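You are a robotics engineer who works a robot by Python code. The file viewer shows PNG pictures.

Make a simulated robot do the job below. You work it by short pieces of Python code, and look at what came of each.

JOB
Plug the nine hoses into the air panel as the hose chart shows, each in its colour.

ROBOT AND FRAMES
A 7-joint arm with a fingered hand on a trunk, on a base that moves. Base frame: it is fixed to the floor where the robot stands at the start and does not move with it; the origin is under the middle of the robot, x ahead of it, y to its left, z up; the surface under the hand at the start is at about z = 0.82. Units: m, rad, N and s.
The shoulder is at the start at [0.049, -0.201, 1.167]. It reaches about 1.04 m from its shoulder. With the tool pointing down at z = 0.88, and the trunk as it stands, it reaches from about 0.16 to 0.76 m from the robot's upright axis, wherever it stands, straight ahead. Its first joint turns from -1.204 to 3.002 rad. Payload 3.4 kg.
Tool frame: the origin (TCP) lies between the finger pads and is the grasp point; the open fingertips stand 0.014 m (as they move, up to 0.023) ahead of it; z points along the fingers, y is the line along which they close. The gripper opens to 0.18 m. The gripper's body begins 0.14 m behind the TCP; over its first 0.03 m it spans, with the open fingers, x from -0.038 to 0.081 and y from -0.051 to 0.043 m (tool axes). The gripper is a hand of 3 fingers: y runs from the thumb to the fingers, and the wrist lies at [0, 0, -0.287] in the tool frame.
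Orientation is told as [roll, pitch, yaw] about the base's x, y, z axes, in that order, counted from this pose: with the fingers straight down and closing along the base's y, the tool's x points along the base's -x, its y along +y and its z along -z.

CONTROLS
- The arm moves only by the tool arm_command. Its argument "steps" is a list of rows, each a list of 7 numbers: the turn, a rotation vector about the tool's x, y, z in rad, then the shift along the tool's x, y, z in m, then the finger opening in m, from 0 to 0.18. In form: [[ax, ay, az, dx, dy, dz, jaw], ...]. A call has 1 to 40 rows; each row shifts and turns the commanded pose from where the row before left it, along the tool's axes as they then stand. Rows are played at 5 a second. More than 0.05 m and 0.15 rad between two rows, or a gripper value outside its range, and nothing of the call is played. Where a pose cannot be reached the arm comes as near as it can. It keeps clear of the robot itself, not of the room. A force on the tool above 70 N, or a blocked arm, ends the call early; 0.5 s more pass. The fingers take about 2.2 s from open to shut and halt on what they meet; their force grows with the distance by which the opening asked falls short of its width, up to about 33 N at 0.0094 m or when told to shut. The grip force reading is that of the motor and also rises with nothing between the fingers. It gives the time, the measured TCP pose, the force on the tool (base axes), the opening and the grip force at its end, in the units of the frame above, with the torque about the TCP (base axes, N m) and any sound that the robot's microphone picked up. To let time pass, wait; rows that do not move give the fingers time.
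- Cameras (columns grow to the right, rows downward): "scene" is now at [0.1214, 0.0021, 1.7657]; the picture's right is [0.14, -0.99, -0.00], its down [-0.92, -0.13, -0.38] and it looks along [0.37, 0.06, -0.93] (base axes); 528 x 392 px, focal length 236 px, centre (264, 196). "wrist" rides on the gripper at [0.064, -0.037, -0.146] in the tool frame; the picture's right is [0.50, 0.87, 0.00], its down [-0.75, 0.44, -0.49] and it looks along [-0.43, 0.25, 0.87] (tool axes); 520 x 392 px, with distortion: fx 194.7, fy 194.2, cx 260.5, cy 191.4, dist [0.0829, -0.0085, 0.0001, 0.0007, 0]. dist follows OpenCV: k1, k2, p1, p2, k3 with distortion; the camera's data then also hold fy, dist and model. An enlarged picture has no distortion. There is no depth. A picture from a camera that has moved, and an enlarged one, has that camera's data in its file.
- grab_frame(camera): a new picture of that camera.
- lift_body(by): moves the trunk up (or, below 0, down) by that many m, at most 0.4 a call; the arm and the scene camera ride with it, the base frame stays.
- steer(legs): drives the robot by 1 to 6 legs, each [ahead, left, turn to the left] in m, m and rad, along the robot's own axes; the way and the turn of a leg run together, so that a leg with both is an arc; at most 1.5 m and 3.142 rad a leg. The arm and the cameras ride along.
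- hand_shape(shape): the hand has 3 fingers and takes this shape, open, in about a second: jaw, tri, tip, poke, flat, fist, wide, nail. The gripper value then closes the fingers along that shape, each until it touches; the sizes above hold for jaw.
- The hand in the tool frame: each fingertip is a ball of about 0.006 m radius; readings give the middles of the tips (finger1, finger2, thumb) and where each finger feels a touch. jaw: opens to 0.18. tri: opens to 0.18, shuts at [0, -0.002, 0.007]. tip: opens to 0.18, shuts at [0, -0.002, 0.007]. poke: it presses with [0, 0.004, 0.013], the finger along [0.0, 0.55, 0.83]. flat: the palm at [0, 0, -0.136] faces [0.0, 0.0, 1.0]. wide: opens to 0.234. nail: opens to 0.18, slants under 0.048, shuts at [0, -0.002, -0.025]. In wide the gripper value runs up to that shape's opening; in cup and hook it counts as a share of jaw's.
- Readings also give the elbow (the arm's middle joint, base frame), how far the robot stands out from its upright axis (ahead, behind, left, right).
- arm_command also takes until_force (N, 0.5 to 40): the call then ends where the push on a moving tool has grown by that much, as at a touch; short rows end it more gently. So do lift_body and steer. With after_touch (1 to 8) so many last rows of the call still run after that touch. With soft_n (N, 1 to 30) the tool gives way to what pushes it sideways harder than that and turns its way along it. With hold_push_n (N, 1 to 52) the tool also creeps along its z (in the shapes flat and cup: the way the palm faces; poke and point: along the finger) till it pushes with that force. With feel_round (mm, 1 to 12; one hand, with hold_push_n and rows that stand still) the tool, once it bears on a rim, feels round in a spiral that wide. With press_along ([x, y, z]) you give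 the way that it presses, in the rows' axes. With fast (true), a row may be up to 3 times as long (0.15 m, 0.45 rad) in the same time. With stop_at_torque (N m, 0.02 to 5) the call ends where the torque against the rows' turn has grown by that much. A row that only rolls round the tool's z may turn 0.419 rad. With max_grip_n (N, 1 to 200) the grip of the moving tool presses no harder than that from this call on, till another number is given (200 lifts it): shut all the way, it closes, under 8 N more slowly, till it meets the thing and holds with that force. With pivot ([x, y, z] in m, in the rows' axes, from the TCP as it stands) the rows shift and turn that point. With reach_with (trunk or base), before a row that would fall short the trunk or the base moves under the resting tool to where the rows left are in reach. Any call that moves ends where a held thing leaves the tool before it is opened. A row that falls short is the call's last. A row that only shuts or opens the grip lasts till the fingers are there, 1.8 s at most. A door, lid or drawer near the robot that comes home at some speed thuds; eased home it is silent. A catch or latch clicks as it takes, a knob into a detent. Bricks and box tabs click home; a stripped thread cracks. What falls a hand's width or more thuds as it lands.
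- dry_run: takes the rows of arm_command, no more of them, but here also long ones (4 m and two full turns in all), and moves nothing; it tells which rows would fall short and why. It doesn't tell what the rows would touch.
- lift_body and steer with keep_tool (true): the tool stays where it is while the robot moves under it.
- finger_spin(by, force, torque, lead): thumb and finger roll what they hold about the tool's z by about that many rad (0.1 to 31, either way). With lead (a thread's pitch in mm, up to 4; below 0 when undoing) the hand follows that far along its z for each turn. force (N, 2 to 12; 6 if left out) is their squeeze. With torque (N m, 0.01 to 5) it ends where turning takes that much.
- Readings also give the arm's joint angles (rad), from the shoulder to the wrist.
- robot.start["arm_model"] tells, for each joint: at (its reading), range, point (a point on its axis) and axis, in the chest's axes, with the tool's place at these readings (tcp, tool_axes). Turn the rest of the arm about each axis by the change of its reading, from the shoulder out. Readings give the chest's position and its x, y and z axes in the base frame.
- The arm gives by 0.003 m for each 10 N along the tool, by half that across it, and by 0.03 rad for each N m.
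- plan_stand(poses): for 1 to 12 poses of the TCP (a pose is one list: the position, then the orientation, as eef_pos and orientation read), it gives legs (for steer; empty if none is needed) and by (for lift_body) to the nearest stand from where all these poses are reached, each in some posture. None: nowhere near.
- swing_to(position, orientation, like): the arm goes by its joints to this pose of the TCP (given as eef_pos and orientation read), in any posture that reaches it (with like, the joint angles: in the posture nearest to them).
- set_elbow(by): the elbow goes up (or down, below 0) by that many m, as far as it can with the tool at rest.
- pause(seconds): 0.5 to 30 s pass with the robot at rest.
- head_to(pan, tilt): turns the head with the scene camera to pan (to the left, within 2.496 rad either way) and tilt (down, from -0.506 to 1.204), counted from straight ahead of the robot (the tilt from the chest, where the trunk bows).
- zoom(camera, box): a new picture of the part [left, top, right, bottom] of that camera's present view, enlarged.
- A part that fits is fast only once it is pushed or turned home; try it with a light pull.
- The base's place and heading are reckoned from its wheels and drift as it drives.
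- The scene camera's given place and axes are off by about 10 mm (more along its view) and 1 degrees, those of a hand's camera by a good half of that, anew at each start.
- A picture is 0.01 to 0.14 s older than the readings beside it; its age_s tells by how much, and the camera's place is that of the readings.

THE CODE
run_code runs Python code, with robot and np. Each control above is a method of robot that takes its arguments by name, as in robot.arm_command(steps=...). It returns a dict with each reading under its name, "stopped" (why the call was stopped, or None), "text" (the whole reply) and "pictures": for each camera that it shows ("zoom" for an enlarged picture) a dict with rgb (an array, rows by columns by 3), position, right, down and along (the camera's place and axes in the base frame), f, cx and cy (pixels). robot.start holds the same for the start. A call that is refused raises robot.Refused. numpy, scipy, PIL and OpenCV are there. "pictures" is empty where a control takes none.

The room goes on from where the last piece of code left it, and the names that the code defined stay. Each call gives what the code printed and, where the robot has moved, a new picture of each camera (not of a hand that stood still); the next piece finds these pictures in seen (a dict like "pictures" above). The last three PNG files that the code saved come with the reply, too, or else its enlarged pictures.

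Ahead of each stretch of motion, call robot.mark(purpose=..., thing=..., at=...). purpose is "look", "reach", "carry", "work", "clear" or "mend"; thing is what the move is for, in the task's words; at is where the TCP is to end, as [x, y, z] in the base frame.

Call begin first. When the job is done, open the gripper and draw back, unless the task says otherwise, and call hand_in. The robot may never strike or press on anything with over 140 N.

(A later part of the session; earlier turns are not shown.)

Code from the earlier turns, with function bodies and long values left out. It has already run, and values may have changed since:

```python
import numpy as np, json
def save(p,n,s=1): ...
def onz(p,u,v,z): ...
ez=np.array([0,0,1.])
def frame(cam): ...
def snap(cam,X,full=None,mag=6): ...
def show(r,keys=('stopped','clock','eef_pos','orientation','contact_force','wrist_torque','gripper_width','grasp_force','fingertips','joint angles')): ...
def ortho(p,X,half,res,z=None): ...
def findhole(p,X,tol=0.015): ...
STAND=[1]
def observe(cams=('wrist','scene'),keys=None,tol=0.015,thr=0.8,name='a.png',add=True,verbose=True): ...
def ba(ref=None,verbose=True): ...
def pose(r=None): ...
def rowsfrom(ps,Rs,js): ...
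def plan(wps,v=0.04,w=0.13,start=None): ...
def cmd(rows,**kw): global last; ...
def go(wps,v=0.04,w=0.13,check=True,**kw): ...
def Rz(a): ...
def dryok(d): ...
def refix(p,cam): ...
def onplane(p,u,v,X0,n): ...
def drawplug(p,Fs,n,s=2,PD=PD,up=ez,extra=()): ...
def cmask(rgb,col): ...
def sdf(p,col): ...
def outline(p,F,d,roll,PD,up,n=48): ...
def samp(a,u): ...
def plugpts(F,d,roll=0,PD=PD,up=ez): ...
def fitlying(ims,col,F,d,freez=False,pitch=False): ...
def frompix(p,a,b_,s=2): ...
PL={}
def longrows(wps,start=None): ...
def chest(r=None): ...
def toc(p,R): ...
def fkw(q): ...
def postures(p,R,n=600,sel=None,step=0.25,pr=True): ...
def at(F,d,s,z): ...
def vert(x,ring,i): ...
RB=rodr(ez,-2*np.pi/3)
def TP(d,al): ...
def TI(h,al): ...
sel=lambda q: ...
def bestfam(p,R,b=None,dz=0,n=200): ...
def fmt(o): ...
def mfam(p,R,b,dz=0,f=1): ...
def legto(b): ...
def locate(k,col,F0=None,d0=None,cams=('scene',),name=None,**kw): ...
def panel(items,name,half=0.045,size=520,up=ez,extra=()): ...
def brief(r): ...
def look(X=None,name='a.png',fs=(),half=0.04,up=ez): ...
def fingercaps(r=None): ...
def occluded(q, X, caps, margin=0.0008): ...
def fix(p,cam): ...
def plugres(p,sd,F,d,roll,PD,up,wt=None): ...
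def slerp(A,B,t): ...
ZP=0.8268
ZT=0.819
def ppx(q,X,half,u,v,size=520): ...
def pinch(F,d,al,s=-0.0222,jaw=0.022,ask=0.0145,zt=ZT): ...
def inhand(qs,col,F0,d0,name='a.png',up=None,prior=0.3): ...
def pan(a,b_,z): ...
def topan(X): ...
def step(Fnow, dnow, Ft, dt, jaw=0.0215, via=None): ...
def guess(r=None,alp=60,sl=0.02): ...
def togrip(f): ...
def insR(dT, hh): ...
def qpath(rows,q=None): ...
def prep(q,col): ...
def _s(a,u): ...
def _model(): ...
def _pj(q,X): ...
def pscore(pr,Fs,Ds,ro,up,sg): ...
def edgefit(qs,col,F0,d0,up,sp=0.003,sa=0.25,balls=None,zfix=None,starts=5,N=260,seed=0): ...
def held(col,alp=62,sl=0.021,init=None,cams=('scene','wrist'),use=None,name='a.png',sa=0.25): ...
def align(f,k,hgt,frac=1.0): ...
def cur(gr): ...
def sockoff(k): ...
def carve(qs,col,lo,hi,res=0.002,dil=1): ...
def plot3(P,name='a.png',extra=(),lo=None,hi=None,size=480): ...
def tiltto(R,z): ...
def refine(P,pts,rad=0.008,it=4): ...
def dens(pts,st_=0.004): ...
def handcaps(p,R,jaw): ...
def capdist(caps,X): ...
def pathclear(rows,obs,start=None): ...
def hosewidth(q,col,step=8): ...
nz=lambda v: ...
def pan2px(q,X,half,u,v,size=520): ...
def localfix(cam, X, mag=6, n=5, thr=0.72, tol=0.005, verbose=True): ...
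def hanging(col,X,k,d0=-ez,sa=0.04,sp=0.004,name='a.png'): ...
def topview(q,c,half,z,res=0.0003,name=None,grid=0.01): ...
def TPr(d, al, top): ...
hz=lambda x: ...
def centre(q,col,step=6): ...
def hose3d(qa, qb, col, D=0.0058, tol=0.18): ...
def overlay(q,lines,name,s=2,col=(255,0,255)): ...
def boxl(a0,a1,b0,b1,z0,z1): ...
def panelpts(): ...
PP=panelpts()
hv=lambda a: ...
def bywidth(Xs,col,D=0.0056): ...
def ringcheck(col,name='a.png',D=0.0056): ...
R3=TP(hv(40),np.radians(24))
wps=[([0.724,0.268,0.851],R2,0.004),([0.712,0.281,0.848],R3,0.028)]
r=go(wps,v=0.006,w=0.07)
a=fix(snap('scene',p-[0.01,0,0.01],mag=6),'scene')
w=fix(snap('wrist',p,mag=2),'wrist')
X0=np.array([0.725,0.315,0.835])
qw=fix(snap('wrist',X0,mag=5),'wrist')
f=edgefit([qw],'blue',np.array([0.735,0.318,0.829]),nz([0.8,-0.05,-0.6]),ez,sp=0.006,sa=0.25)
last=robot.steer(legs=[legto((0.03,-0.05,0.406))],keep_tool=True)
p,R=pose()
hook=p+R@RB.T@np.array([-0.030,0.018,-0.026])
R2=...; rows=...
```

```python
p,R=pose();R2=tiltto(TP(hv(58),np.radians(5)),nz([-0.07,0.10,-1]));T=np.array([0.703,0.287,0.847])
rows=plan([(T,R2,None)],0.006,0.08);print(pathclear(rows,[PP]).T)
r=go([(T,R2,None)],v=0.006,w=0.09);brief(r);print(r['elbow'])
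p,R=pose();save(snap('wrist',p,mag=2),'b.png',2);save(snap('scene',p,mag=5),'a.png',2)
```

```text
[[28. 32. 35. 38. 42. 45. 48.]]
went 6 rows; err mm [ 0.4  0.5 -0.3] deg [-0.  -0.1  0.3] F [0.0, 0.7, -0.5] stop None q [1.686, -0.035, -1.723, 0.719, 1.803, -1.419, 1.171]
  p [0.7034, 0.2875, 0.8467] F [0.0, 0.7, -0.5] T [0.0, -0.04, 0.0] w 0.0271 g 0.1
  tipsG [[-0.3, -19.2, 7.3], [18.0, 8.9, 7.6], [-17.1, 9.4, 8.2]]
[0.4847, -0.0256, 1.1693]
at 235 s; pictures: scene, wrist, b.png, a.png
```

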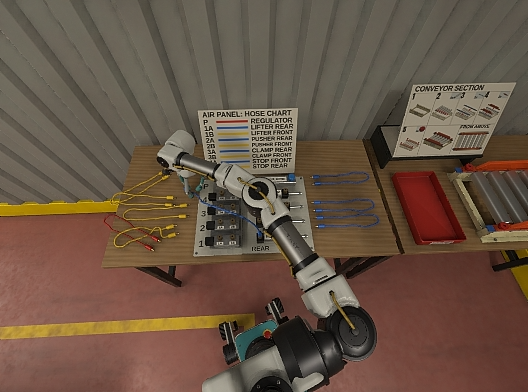

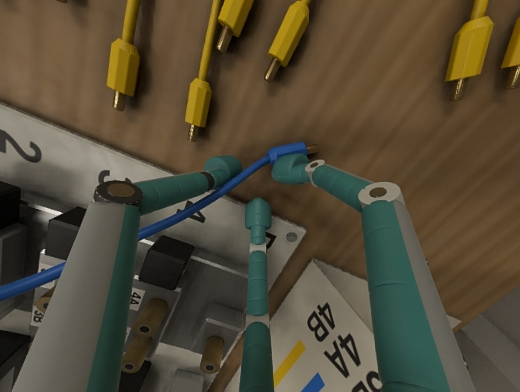

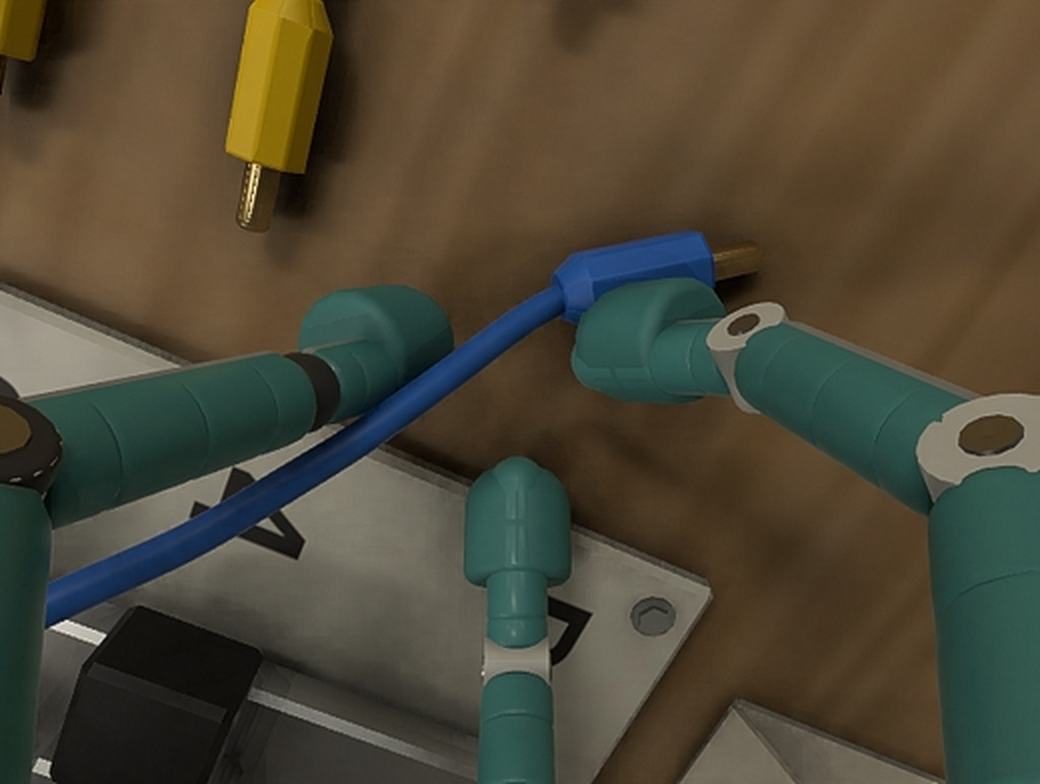

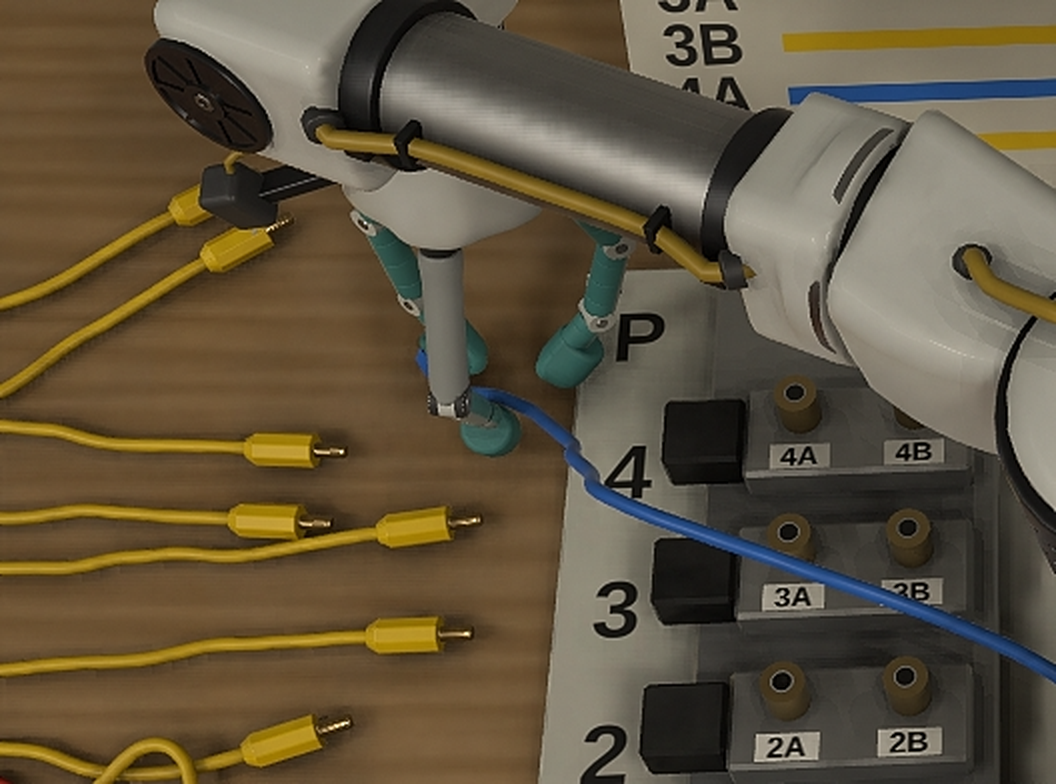

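```python
p,R=pose();X0=np.array([0.72,0.325,0.828])
qw=fix(snap('wrist',X0,mag=5),'wrist')
f=edgefit([qw],'blue',np.array([0.732,0.333,0.827]),nz([0.8,0.55,-0.05]),ez,sp=0.005,sa=0.2);print(f,'root',f[0]-0.03*f[1],'tip',f[0]+0.0145*f[1])
f2=fitlying([qw],'blue',f[0],nz(f[1]*[1,1,0]));print(f2,np.degrees(np.arctan2(f2[1][1],f2[1][0])))
panel([(qw,[f,f2[:3]],f[0]-0.01*f[1])],'a.png',half=0.035)
B_=bywidth([[0.70,0.305,0.835],[0.67,0.27,0.86]],'blue');B_=B_[np.argsort(-B_[:,1])];print(B_.round(4))
print([ (p+R@np.array(t)).round(4) for t in last['fingertips']])
```

```text
scores [np.float64(23.3), np.float64(23.3), np.float64(23.3), np.float64(23.2), np.float64(20.3)] tip spread mm [0.  0.3 0.3 0.6 2. ] ang [0.  0.3 0.5 0.6 1.7]
(array([0.7271922 , 0.32768144, 0.82501785]), array([ 0.77990859,  0.55217824, -0.2946893 ]), np.float64(0.0361800001692438)) root [0.70379495 0.31111609 0.83385853] tip [0.73850088 0.33568802 0.82074485]
(array([0.7281324, 0.3288801, 0.8268   ]), array([0.77639113, 0.63025138, 0.        ]), np.float64(-0.10530256188702902), np.float64(0.19234314494586222)) 39.068671665287944
[[ 0.7068  0.3331  0.8929 68.75  ]
 [ 0.7057  0.3302  0.8835 62.25  ]
 [ 0.6997  0.3263  0.8882 64.5   ]
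 [ 0.695   0.3254  0.9052 75.75  ]
 [ 0.7136  0.323   0.8218 39.75  ]
 [ 0.6993  0.3078  0.8449 44.25  ]
 [ 0.6972  0.3054  0.8482 45.    ]
 [ 0.6955  0.3029  0.8505 45.5   ]
 [ 0.6934  0.2999  0.8538 46.25  ]
 [ 0.6915  0.2975  0.8576 47.25  ]
 [ 0.69    0.2948  0.8588 47.25  ]
 [ 0.6898  0.2947  0.8599 47.75  ]
 [ 0.6882  0.2928  0.8631 48.5   ]
 [ 0.688   0.2924  0.8634 48.75  ]
 [ 0.6803  0.2818  0.8743 51.5   ]
 [ 0.6786  0.2788  0.8751 51.5   ]
 [ 0.6751  0.274   0.8778 52.    ]
 [ 0.6733  0.2717  0.8794 52.5   ]
 [ 0.6716  0.2691  0.8807 52.75  ]
 [ 0.6697  0.2667  0.8825 53.25  ]
 [ 0.6673  0.2638  0.8852 54.    ]
 [ 0.6655  0.2623  0.8879 55.    ]
 [ 0.6633  0.2599  0.8896 55.5   ]]
[array([0.7128, 0.3047, 0.8404]), array([0.7133, 0.2713, 0.8367]), array([0.6834, 0.2893, 0.8401])]
at 235 s; pictures: a.png
```

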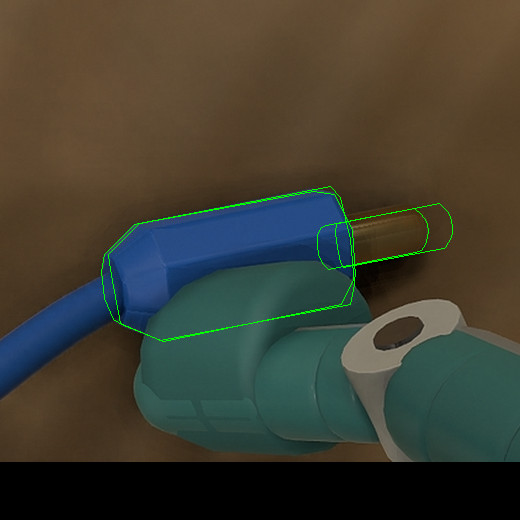

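```python
p,R=pose();R2=TP(hv(45),np.radians(27));c=np.array([0.692,0.299,0.853]);T=c-0.007*R2[:,2]
robot.mark(purpose='reach',thing='free plug of the blue hose',at=T.tolist())
r=go([(T,R2,None)],v=0.006,w=0.09);brief(r);print(r['elbow'])
p,R=pose();X0=np.array([0.715,0.32,0.83]);qw=fix(snap('wrist',X0,mag=4),'wrist');save(qw,'b.png',2)
f=edgefit([qw],'blue',f[0],nz(f[1]+[0,0,0.1]),ez,sp=0.004,sa=0.2);print(f,'root',f[0]-0.03*f[1],'tip',f[0]+0.0145*f[1])
panel([(qw,[f],f[0]-0.01*f[1])],'a.png',half=0.035)
B_=bywidth([[0.70,0.305,0.84],[0.67,0.27,0.86]],'blue');B_=B_[np.argsort(-B_[:,1])];print(B_.round(4))
```

```text
went 6 rows; err mm [-1.4 -1.8  1. ] deg [ 0.   0.3 -0.2] F [-0.6, -0.8, -0.7] stop None q [1.801, 0.298, -1.951, 1.595, 1.25, -0.962, 2.119]
  p [0.6884, 0.295, 0.8602] F [-0.6, -0.8, -0.7] T [0.0, 0.02, -0.05] w 0.0272 g 0.1
  tipsG [[1.0, -19.7, 7.0], [18.0, 8.9, 7.6], [-18.8, 10.2, 6.9]]
[0.5249, -0.143, 1.2052]
scores [np.float64(35.2), np.float64(35.2), np.float64(35.2), np.float64(32.5), np.float64(29.5)] tip spread mm [0.  0.2 0.7 3.4 4.6] ang [0.  0.1 0.1 0.7 0.8]
(array([0.71979627, 0.33141381, 0.82279076]), array([ 0.69435546,  0.55547103, -0.45751768]), np.float64(0.49429574143132093)) root [0.69896561 0.31474968 0.83651629] tip [0.72986443 0.33946814 0.81615675]
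[[  0.6572   0.3224   0.937   96.    ]
 [  0.6534   0.3194   0.9396 101.    ]
 [  0.6878   0.3095   0.8506  41.    ]
 [  0.7299   0.308    0.7523  24.75  ]
 [  0.6848   0.3069   0.8529  41.75  ]
 [  0.7458   0.3043   0.7271  22.25  ]
 [  0.6818   0.3042   0.8551  42.5   ]
 [  0.6785   0.3014   0.858   43.5   ]
 [  0.6711   0.2959   0.8646  46.    ]
 [  0.6678   0.2933   0.8671  47.25  ]
 [  0.6678   0.2932   0.867   47.    ]
 [  0.6649   0.291    0.8694  48.25  ]
 [  0.6648   0.2909   0.8694  48.    ]
 [  0.6622   0.2885   0.871   49.    ]
 [  0.661    0.2876   0.8721  49.25  ]
 [  0.659    0.2856   0.8731  50.    ]
 [  0.6565   0.2832   0.8745  50.75  ]
 [  0.6539   0.281    0.8764  51.75  ]
 [  0.6517   0.2784   0.8772  52.25  ]
 [  0.6493   0.2757   0.8784  53.    ]
 [  0.6467   0.2724   0.8793  53.5   ]
 [  0.6436   0.2694   0.881   54.5   ]
 [  0.6412   0.2674   0.8824  55.25  ]]
at 237 s; pictures: scene, wrist, b.png, a.png
```

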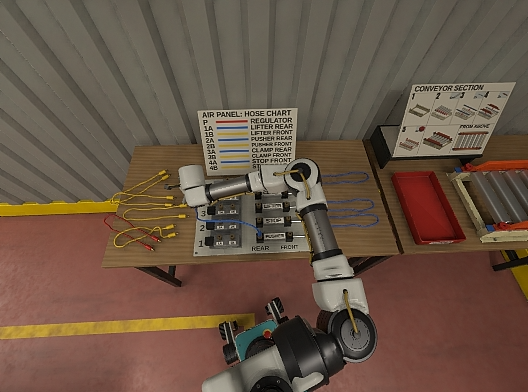

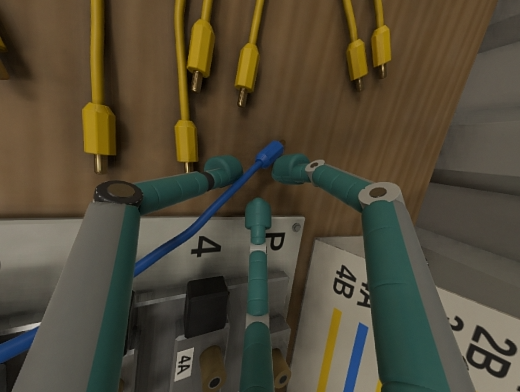

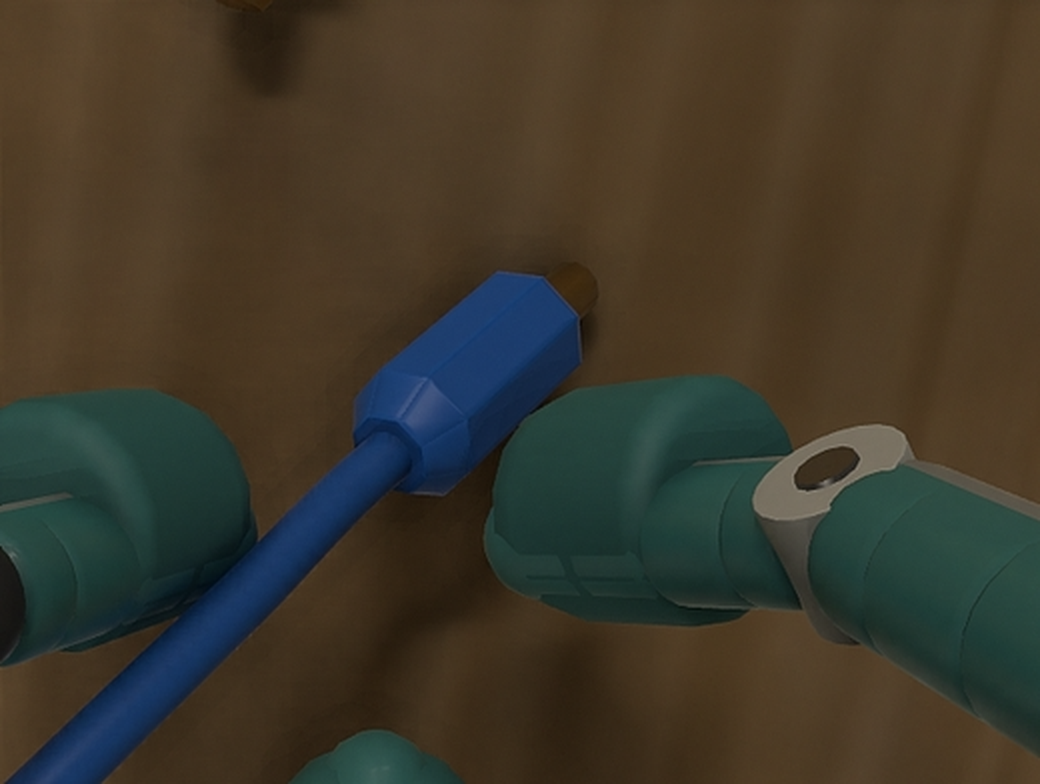

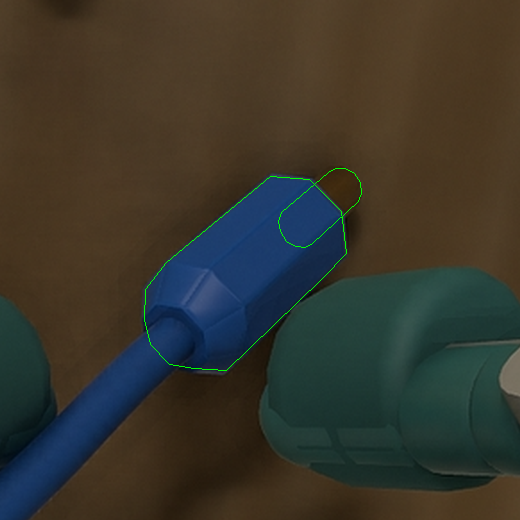

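```python
p,R=pose();R2=TP(hv(39),np.radians(30));T=p+np.array([-0.002,0.008,-0.013])
r=go([(T,R2,None)],v=0.005,w=0.06);brief(r)
def lying(f0,col,name='a.png',zt=ZT):
    qw=fix(snap('wrist',f0[0]-0.01*f0[1],mag=4),'wrist')
    f=edgefit([qw],col,f0[0],f0[1],ez,sp=0.004,sa=0.15,starts=3)
    # slide along the view ray until the plug's lowest point is on the table
    F,d=f[0],f[1];cz=np.sqrt(1-d[2]**2);low=min(F[2]-0.0078*cz,F[2]+0.0138*d[2]-0.003*cz,F[2]-0.026*d[2]-0.0078*cz)
    v=F-qw['position'];k=(zt-low)/v[2];F2=F+k*v
    print('F',F2.round(4),'heading',np.degrees(np.arctan2(d[1],d[0])).round(1),'pitch',np.degrees(np.arcsin(d[2])).round(1),'depth fix mm',round((zt-low)*1000,1))
    panel([(qw,[f],F-0.01*d)],name,half=0.035);return (F2,d,f[2])
f=lying((np.array([0.719,0.332,0.827]),nz([0.75,0.6,-0.2])),'blue')
B_=bywidth([[0.69,0.305,0.84]],'blue');B_=B_[np.argsort(-B_[:,1])];print(B_.round(4));print([ (pose()[0]+pose()[1]@np.array(t)).round(4) for t in last['fingertips']])
```

```text
went 4 rows; err mm [0.  1.7 0.9] deg [-0.1 -0.1  0. ] F [0.4, 0.2, 1.1] stop None q [1.77, 0.271, -1.981, 1.604, 1.122, -0.967, 2.327]
  p [0.6864, 0.3047, 0.8481] F [0.4, 0.2, 1.1] T [-0.03, 0.01, 0.01] w 0.0284 g 0.1
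  tipsG [[1.0, -19.7, 7.0], [17.7, 10.8, 7.5], [-17.2, 9.4, 6.9]]
  touchG [None, [13.7, 11.7, 9.7], None]
scores [np.float64(-4.6), np.float64(-4.7), np.float64(-4.8)] tip spread mm [0.  0.8 1.3] ang [0.  1.3 1.5]
F [0.7363 0.3262 0.8267] heading 26.3 pitch -20.6 depth fix mm -4.0
[[  0.6474   0.316    0.9216  92.    ]
 [  0.6412   0.3154   0.9299 106.75  ]
 [  0.6448   0.3072   0.9095  79.5   ]
 [  0.7341   0.286    0.7211  22.5   ]
 [  0.6649   0.2798   0.8305  39.5   ]
 [  0.6918   0.2639   0.7832  29.75  ]]
[array([0.703 , 0.3169, 0.8519]), array([0.6931, 0.2875, 0.8362]), array([0.6719, 0.3152, 0.8375])]
at 239 s; pictures: scene, wrist, a.png
```

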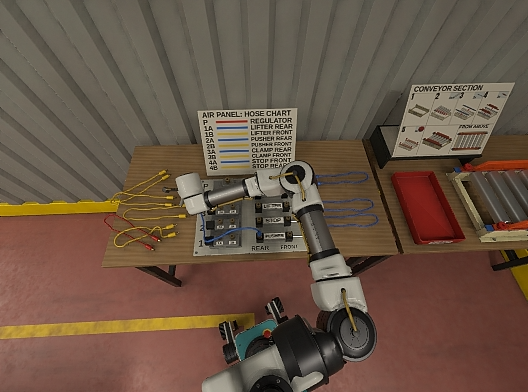

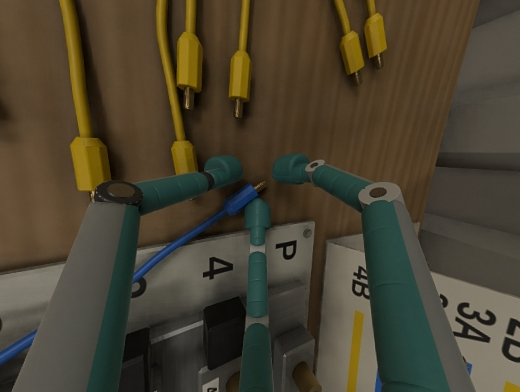

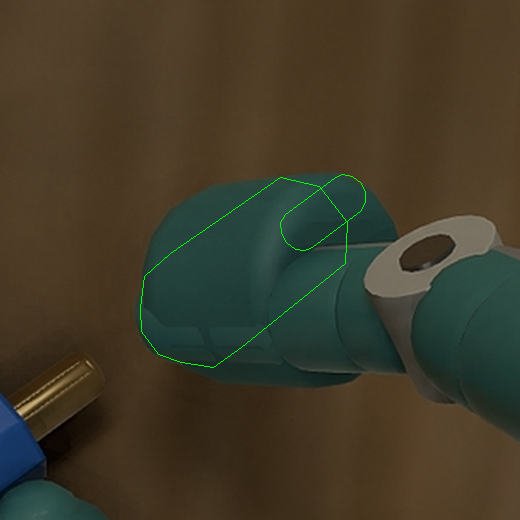

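```python
p,R=pose();w=fix(frame('wrist'),'wrist');X0=onz(w,253,191,ZP) if True else None;print(X0)
f=lying((np.array([*X0[:2],ZP]),hv(28)),'blue');PL['B1b']=f
f=locate('B1b','blue',cams=('wrist',),name='b.png');print(topan(f[0]),topan(f[0]-0.02*f[1]))
q=fix(snap('wrist',f[0]-0.03*f[1],mag=2.2),'wrist');topview(q,f[0]-0.03*f[1],0.07,ZP,0.0002,'c.png')
B_=bywidth([[0.65,0.27,0.83],[0.6,0.25,0.84]],'blue');B_=B_[np.argsort(-B_[:,0])];print(B_.round(4))
```

```text
[0.69306745 0.29747756 0.8268    ]
scores [np.float64(29.6), np.float64(29.6), np.float64(29.5)] tip spread mm [0.  0.2 0.2] ang [0.  0.1 0.3]
F [0.6937 0.2975 0.8268] heading 33.5 pitch -1.0 depth fix mm 2.3
B1b [0.6937 0.2981 0.8268] dir 35.5 pitch 0.0 rms 0.13 moved [0.1 0.6 0. ]
[0.22906602 0.42989014] [0.21222787 0.41909771]
[[  0.6671   0.281    0.8297  39.5   ]
 [  0.6629   0.2785   0.8306  40.    ]
 [  0.6602   0.2767   0.8307  40.25  ]
 [  0.6572   0.2752   0.8318  40.75  ]
 [  0.6544   0.2733   0.8319  41.    ]
 [  0.6509   0.2719   0.8337  41.75  ]
 [  0.6481   0.27     0.8338  42.    ]
 [  0.6447   0.2683   0.8346  42.5   ]
 [  0.6419   0.267    0.8355  43.    ]
 [  0.6402   0.3145   0.9295 107.5   ]
 [  0.639    0.2652   0.8354  43.25  ]
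 [  0.6361   0.2639   0.8362  43.75  ]
 [  0.6333   0.2621   0.8362  44.    ]
 [  0.6305   0.2607   0.8369  44.5   ]
 [  0.6271   0.2583   0.8367  44.75  ]
 [  0.6244   0.2568   0.8374  45.25  ]
 [  0.6219   0.2549   0.837   46.    ]
 [  0.6191   0.2535   0.8384  46.75  ]
 [  0.6163   0.2515   0.8389  47.25  ]
 [  0.6139   0.2492   0.8387  47.5   ]
 [  0.6115   0.2479   0.8403  48.25  ]
 [  0.609    0.2464   0.8419  49.    ]
 [  0.6066   0.2441   0.8419  49.25  ]
 [  0.5933   0.1737   0.7332  29.    ]]
at 239 s; pictures: a.png, b.png, c.png
```

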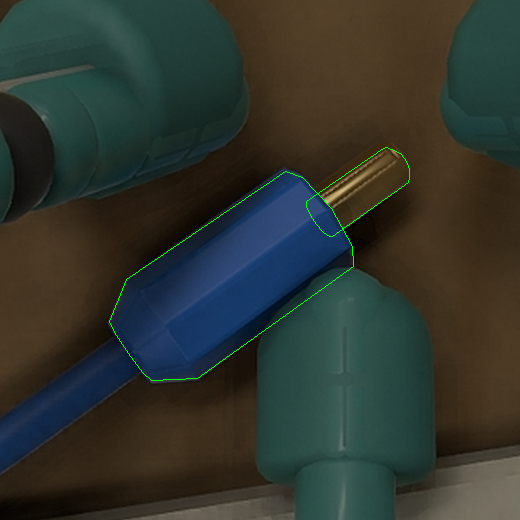

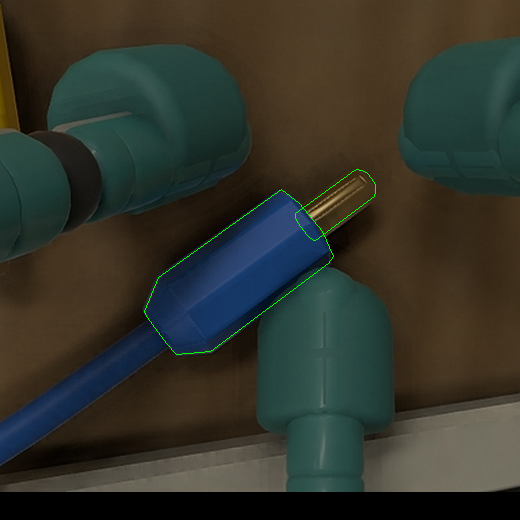

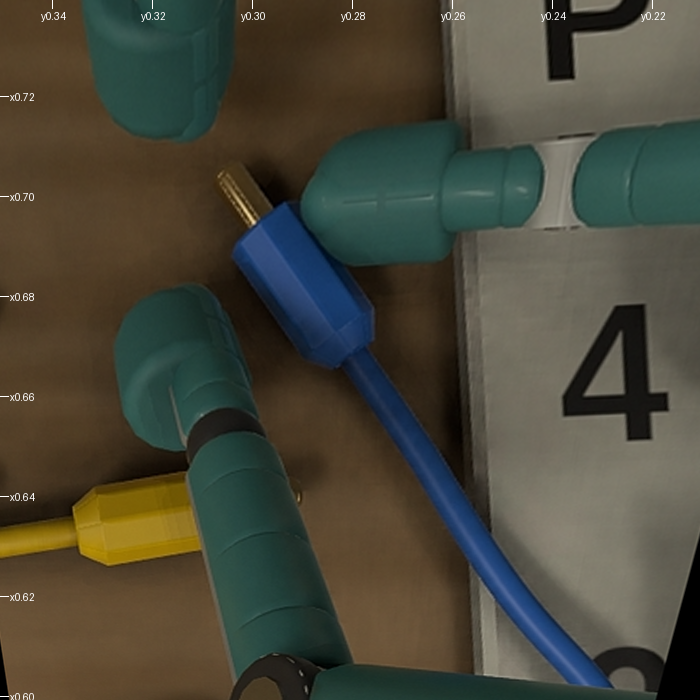

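```python
F,d=PL['B1b'][:2]
def tipsG(): return np.array([RB@np.array(t) for t in last['fingertips']])
def lowpose(F,d,s,z,al,r_):
    # TCP and orientation that put the two low balls' midpoint at s along the plug, z above the table
    R=TP(d,np.radians(al));return at(F,d,s,ZT+z)-R@RB.T@np.array([0,r_/2,0.007]),R
T,R2=lowpose(F,d,-0.009,0.016,30,0.02);T1,_=lowpose(F,d,-0.009,0.004,30,0.02)
robot.mark(purpose='mend',thing='free plug of the blue hose: slide it off the plate edge',at=(T1+0.028*d).tolist())
r=go([(T,R2,None)],v=0.005,check=False)
r=go([(T1,R2,None)],v=0.002,until_force=3,check=False);brief(r)
p,R=pose();print([ (p+R@np.array(t)-[0,0,ZT]).round(4) for t in last['fingertips']]);look(p,'a.png',half=0.03)
```

```text
went 2 rows; err mm [ 0.5  0.7 -1. ] deg [-0.2  0.2 -0.1] F [-0.1, 1.3, -0.4] stop None q [1.765, 0.276, -1.983, 1.614, 1.093, -0.997, 2.396]
went 6 rows; err mm [0.3 0.5 5.1] deg [ 0.4 -0.4 -0. ] F [0.7, 0.4, 2.2] stop stopped in row 6: the force on the tool changed by as much as was asked; the commanded pose now lies on the row's line, as far along as the tool got q [1.756, 0.271, -1.979, 1.6, 1.107, -1.0, 2.381]
  p [0.6909, 0.2964, 0.8392] F [0.7, 0.4, 2.2] T [0.04, 0.04, -0.02] w 0.0275 g 0.0
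  tipsG [[1.0, -19.7, 7.0], [17.1, 10.1, 7.2], [-17.2, 9.4, 6.9]]
  touchG [None, None, [-16.6, 14.1, 13.9]]
  > stopped in row 6: the force on the tool changed by as much as was asked; the commanded pose now lies on the row's line, as far along as the tool got
[array([0.7082, 0.3076, 0.0238]), array([0.6965, 0.2794, 0.009 ]), array([0.677 , 0.3076, 0.0096])]
at 242 s; pictures: scene, wrist, a.png
```

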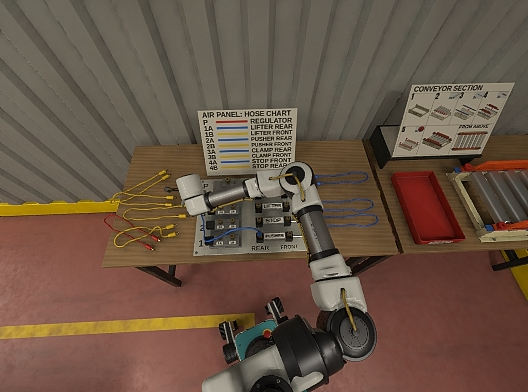

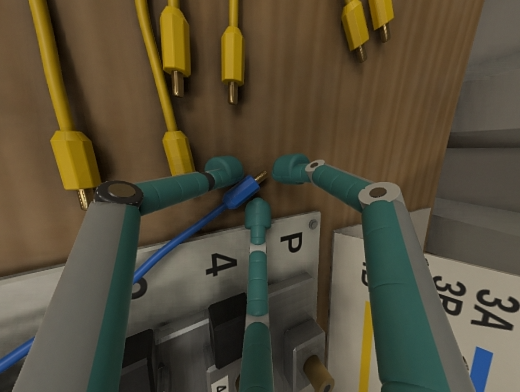

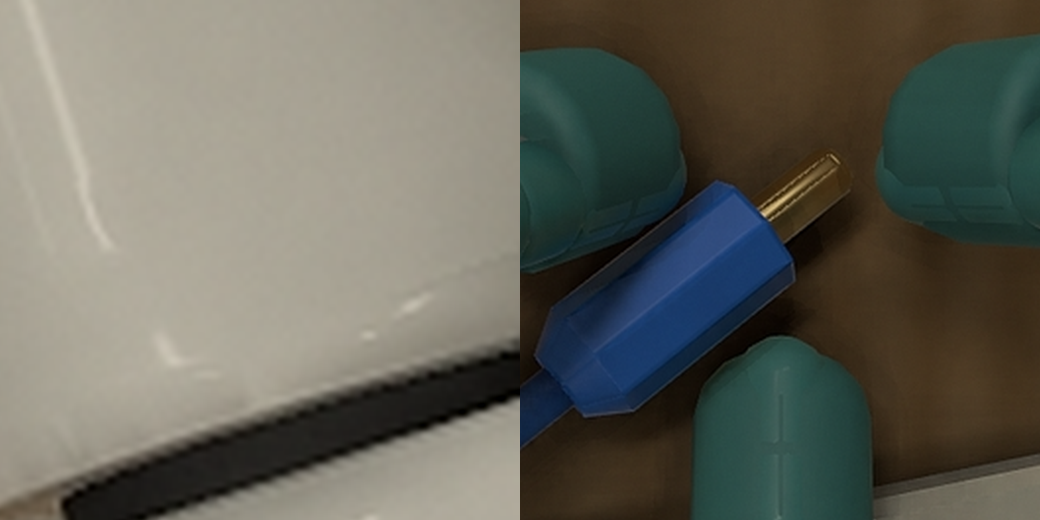

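```python
p,R=pose();p0=p.copy()
r=cmd(rowsfrom([p]+[p-[0,0,0.0005]]*4,[R]*5,[0,0.02,0.0145,0.0145,0.0145]),max_grip_n=3);brief(r)
p,R=pose();dv=0.030*hv(28)
r=go([(p+[0,0,0.003]+0.15*dv,R,None),(p+dv+[0,0,0.002],R,None)],v=0.008,check=False);brief(r)
p,R=pose();look(p,'a.png',half=0.03)
```

```text
p [0.6903, 0.2964, 0.8392] F [0.6, 0.0, 0.3] T [0.01, 0.0, 0.0] w 0.0176 g 3.3
  tipsG [[-0.3, -9.4, 5.3], [13.1, 5.9, 5.6], [-11.8, 7.2, 6.6]]
  > mean force: [-0.05, -0.06, -0.15]
  touchG [None, [7.9, 6.4, 6.9], [-8.1, 7.7, 6.3]]
went 4 rows; err mm [ 0.1  1.4 -1.3] deg [0. 0. 0.] F [-0.5, 0.7, -0.6] stop None q [1.735, 0.225, -1.958, 1.471, 1.157, -0.981, 2.286]
  p [0.7169, 0.3119, 0.8399] F [-0.5, 0.7, -0.6] T [0.01, -0.01, 0.0] w 0.017 g 2.6
  tipsG [[-0.3, -9.4, 5.3], [12.3, 5.5, 7.9], [-11.8, 7.2, 6.6]]
  touchG [None, [6.9, 6.0, 6.6], [-7.4, 6.1, 7.4]]
at 245 s; pictures: scene, wrist, a.png
```

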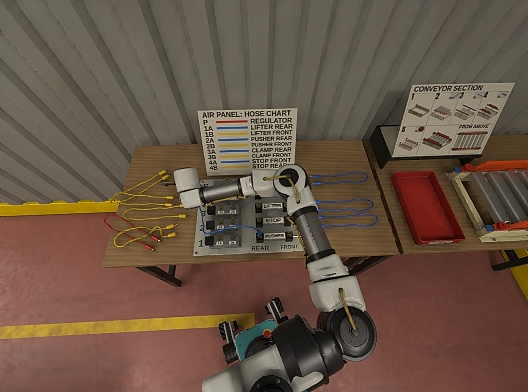

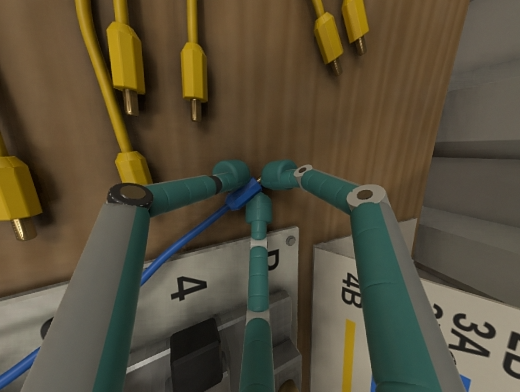

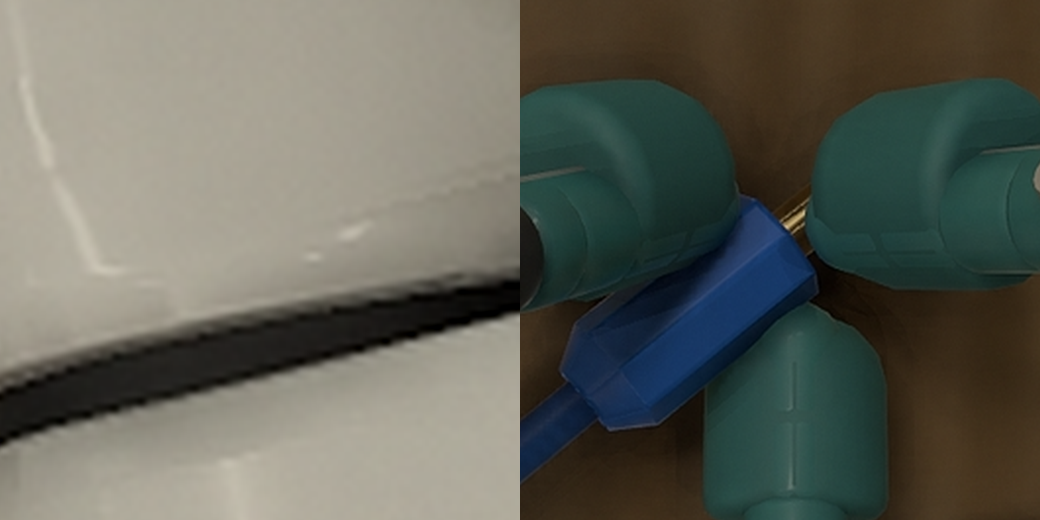

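```python
Fn=F+(pose()[0]-p0)*[1,1,0];print(Fn)
def toppose(F,d,s,z,al,r_,zt=ZT):
    # TCP and orientation that put finger1's ball at s along the plug, z above the table
    R=TP(d,np.radians(al));return at(F,d,s,zt+z)-R@RB.T@np.array([0,-r_,0.007]),R
p,R=pose();T,R2=toppose(Fn,d,-0.004,0.029,28,0.018)
robot.mark(purpose='reach',thing='free plug of the blue hose',at=T.tolist())
ps=[p,p,p+[0,0,0.002],(p+T)/2+[0,0,0.004],T]
r=cmd(rowsfrom(ps,[R,R,R,R2,R2],[0,0.024,0.024,0.024,0.024]));brief(r)
PL['B1b']=(Fn,d);f=locate('B1b','blue',cams=('wrist',),name='a.png');F,d=f[:2]
p,R=pose()
def tipsP(F,d,zt=ZT):
    p,R=pose();l=np.cross(ez,d);return (np.array([[(X-F)@d,(X-F)@l,X[2]-zt] for X in [p+R@np.array(t) for t in last['fingertips']]])*1000).round(1)
print(tipsP(F,d))
```

```text
[0.71974961 0.31362304 0.8268    ]
  p [0.7019, 0.2996, 0.847] F [-0.8, 0.3, 0.1] T [0.02, 0.0, 0.0] w 0.0242 g 0.0
  tipsG [[0.0, -18.6, 7.1], [15.1, 8.4, 7.3], [-15.6, 8.6, 6.7]]
B1b [0.7065 0.294  0.8268] dir 31.3 pitch 0.0 rms 0.28 moved [-13.3 -19.6   0. ]
[[18.7  8.4 30.6]
 [-3.9 -8.2 17.6]
 [-6.4 22.4 18. ]]
at 247 s; pictures: scene, wrist, a.png
```

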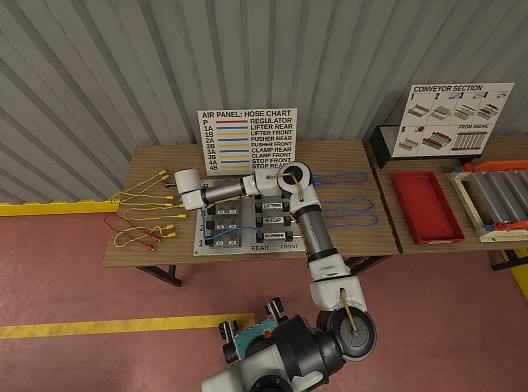

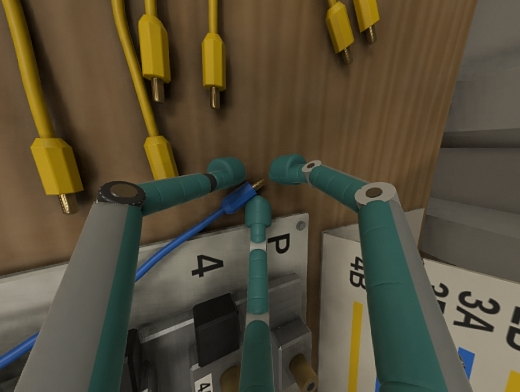

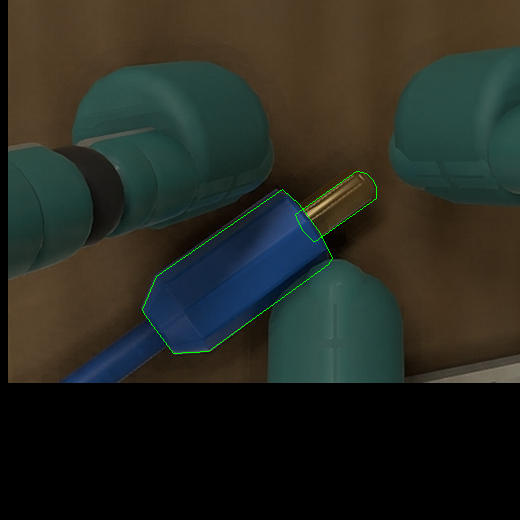

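```python
o=observe(cams=('scene','wrist'),name=None);ba(verbose=False);PP=panelpts()
q=fix(snap('scene',np.array([0.48,0.28,0.83]),mag=3.5),'scene');topview(q,(0.5,0.27),0.17,ZP,0.00035,'a.png');save(q,'b.png',2)
```

```text
scene P [ 0.2 -0.3] 0.86 | scene 3A [ 0.2 -0.2] 0.81 | scene 2B [ 0.2 -0.2] 0.8 | scene LR [ 0.2 -0.2] 0.84 | scene SR [ 0.2 -0.2] 0.8 | 
rms mm 0.05 max 0.19 cal [[ 2.4 -4.1  6.5  6.5  3.3  4.2]
 [-0.5  1.5  3.2 -3.7 10.8 -5.7]] sd wrist [0.4 0.4 0.7 0.6 0.7 0.9] stands [[ 0.8 -2.5 -4. ]
 [ 0.1  0.1  0.5]
 [-0.2  0.2  0.3]] sd sock [0.85 0.97 0.64]
at 247 s; pictures: a.png, b.png
```

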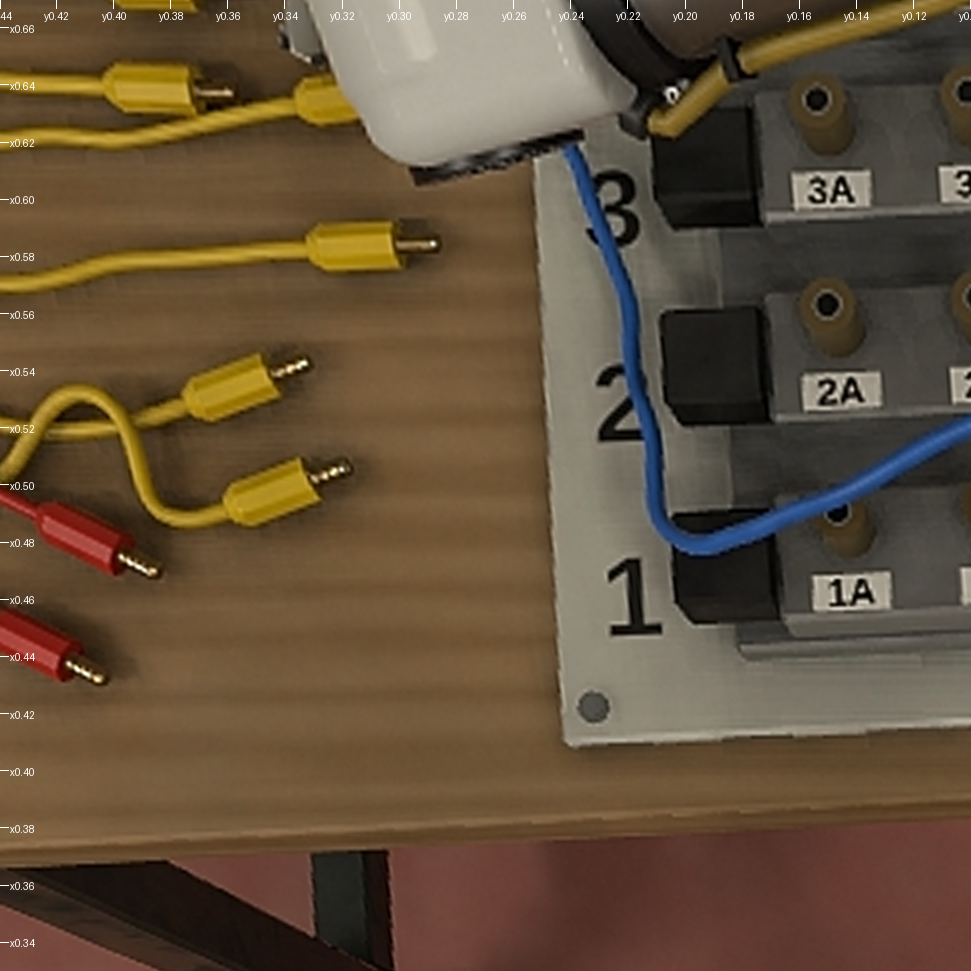

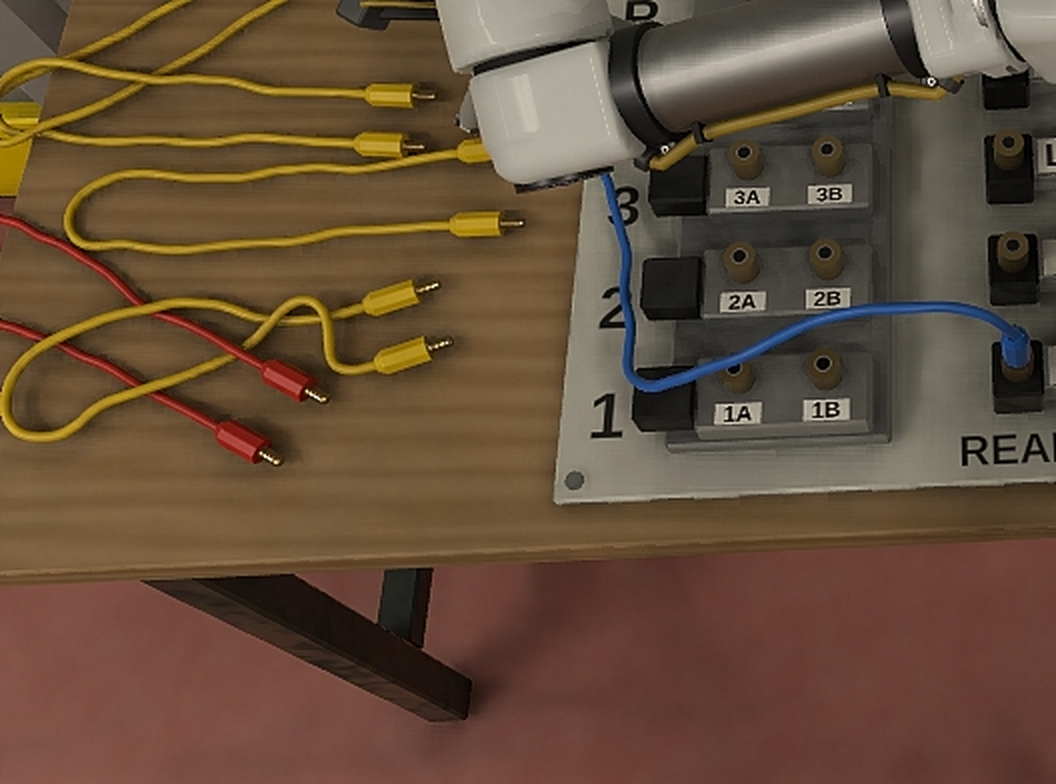

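```python
p,R=pose();robot.mark(purpose='mend',thing='free plug of the blue hose: to the slack place at the front left',at=[0.45,0.29,0.84])
R2=TP(d,np.radians(32));T=p-0.003*d+0.002*np.cross(ez,d);T[2]=0.836
r=go([(T,R2,None)],v=0.002,until_force=3,check=False);brief(r)
f=locate('B1b','blue',cams=('wrist',),name='a.png');F,d=f[:2];print(tipsP(F,d))
```

```text
went 6 rows; err mm [ 0.  -0.7  6.6] deg [ 1.1 -1.2 -1.8] F [0.6, -0.5, 0.0] stop stopped in row 5: the force on the tool changed by as much as was asked; the commanded pose now lies on the row's line, as far along as the tool got q [1.745, 0.253, -1.974, 1.567, 1.091, -1.016, 2.412]
  p [0.6983, 0.2991, 0.8426] F [0.6, -0.5, 0.0] T [0.0, 0.01, -0.02] w 0.0249 g 0.1
  tipsG [[0.0, -18.6, 7.1], [16.0, 10.6, 6.5], [-15.6, 8.6, 6.7]]
  > stopped in row 5: the force on the tool changed by as much as was asked; the commanded pose now lies on the row's line, as far along as the tool got
B1b [0.6851 0.2878 0.8268] dir 29.6 pitch 0.0 rms 0.14 moved [-21.3  -6.2   0. ]
[[ 36.6   4.6  26.9]
 [ 12.1 -13.   12.7]
 [ 12.   18.6  13.4]]
at 248 s; pictures: scene, wrist, a.png
```

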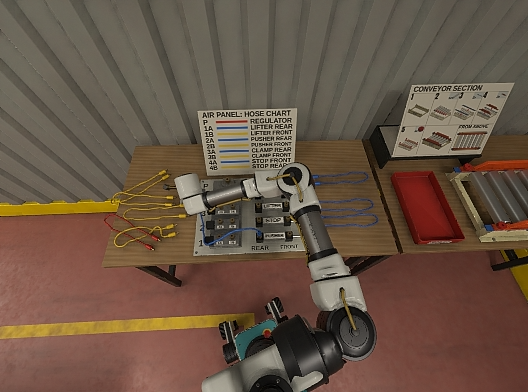

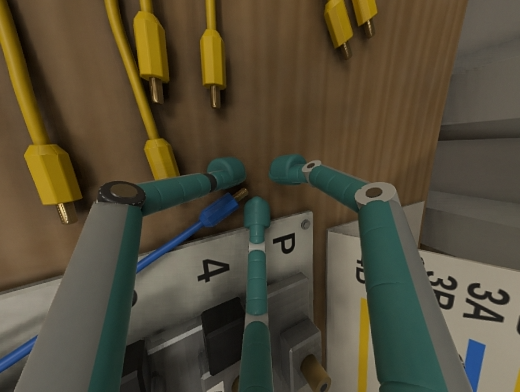

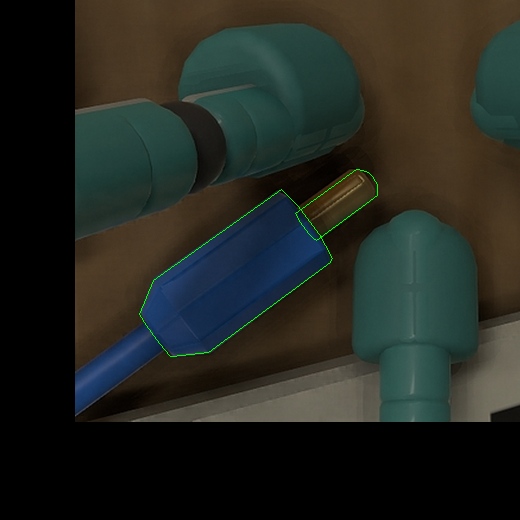

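```python
p,R=pose();r1=0.0186
T0,R2=toppose(F,d,-0.0135,0.031,9,r1);T1,_=toppose(F,d,-0.0135,0.018,9,r1)
robot.mark(purpose='mend',thing='free plug of the blue hose: slide it off the plate edge',at=(T1+0.035*d).tolist())
r=go([(p+[0,0,0.009],R,None),(T0,R2,None)],v=0.008,w=0.09);print(tipsP(F,d))
f=locate('B1b','blue',cams=('wrist',),name='a.png');F,d=f[:2];print(tipsP(F,d));brief(r)
```

```text
went 8 rows; err mm [ 1.   1.1 -0.4] deg [-0.4  0.2  0.2] F [-0.1, 0.5, -0.1] stop None q [1.778, 0.175, -1.847, 1.379, 1.585, -1.265, 2.143]
[[-12.    0.4  30.6]
 [-39.3 -15.2  26. ]
 [-38.9  16.1  26.7]]
B1b [0.6849 0.2877 0.8268] dir 30.3 pitch 0.0 rms 0.08 moved [-0.2 -0.1  0. ]
[[-11.8   0.5  30.6]
 [-39.2 -14.8  26. ]
 [-38.5  16.5  26.7]]
  p [0.6575, 0.2726, 0.8536] F [-0.1, 0.5, -0.1] T [0.01, 0.02, -0.02] w 0.025 g 0.1
  tipsG [[0.0, -18.6, 7.1], [15.7, 9.0, 7.2], [-15.6, 8.6, 6.7]]
at 250 s; pictures: scene, wrist, a.png
```

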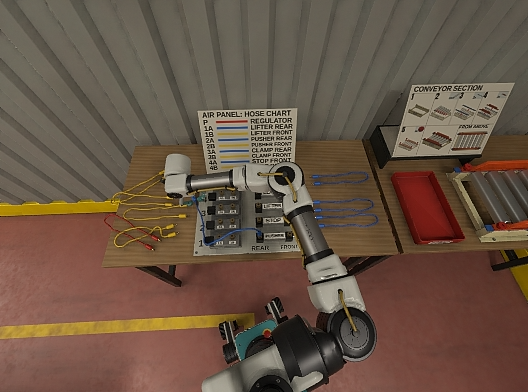

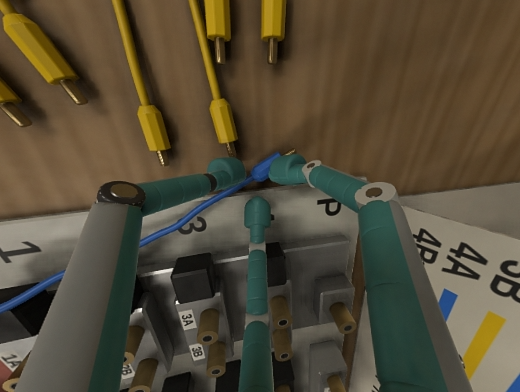

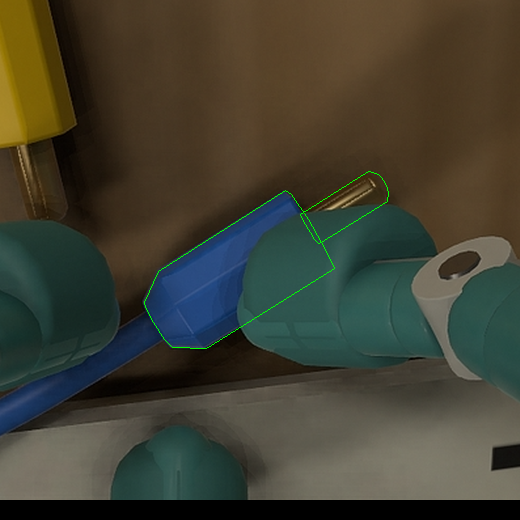

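```python
p,R=pose();l=np.cross(ez,d)
r=go([(p-0.0015*d-0.0005*l-[0,0,0.004],R,None),(p-0.0015*d-0.0005*l-[0,0,0.012],R,None)],v=0.0012,until_force=2.0,check=False);brief(r);print(tipsP(F,d))
r=robot.pause(seconds=0.5);print(r['text'].split('mean force')[-1][:40]);look(F,'a.png',half=0.03)
```

```text
went 11 rows; err mm [ 2.  -1.5  4. ] deg [ 0.  -0.  -0.1] F [0.1, 0.3, 1.5] stop stopped in row 10: the force on the tool changed by as much as was asked; the commanded pose now lies on the row's line, as far along as the tool got q [1.766, 0.18, -1.85, 1.384, 1.571, -1.258, 2.149]
  p [0.6585, 0.2699, 0.8456] F [0.1, 0.3, 1.5] T [0.03, -0.04, 0.04] w 0.0255 g 0.1
  tipsG [[0.0, -18.6, 7.1], [15.7, 9.0, 7.2], [-15.6, 8.6, 6.7]]
  touchG [[-2.8, -18.6, 14.7], None, None]
  > stopped in row 10: the force on the tool changed by as much as was asked; the commanded pose now lies on the row's line, as far along as the tool got
[[-12.3  -2.3  22.6]
 [-39.7 -17.6  18. ]
 [-39.   13.6  18.7]]
: [-0.41, 0.17, 1.12]
wrist_torque: [-0.
at 254 s; pictures: scene, wrist, a.png
```

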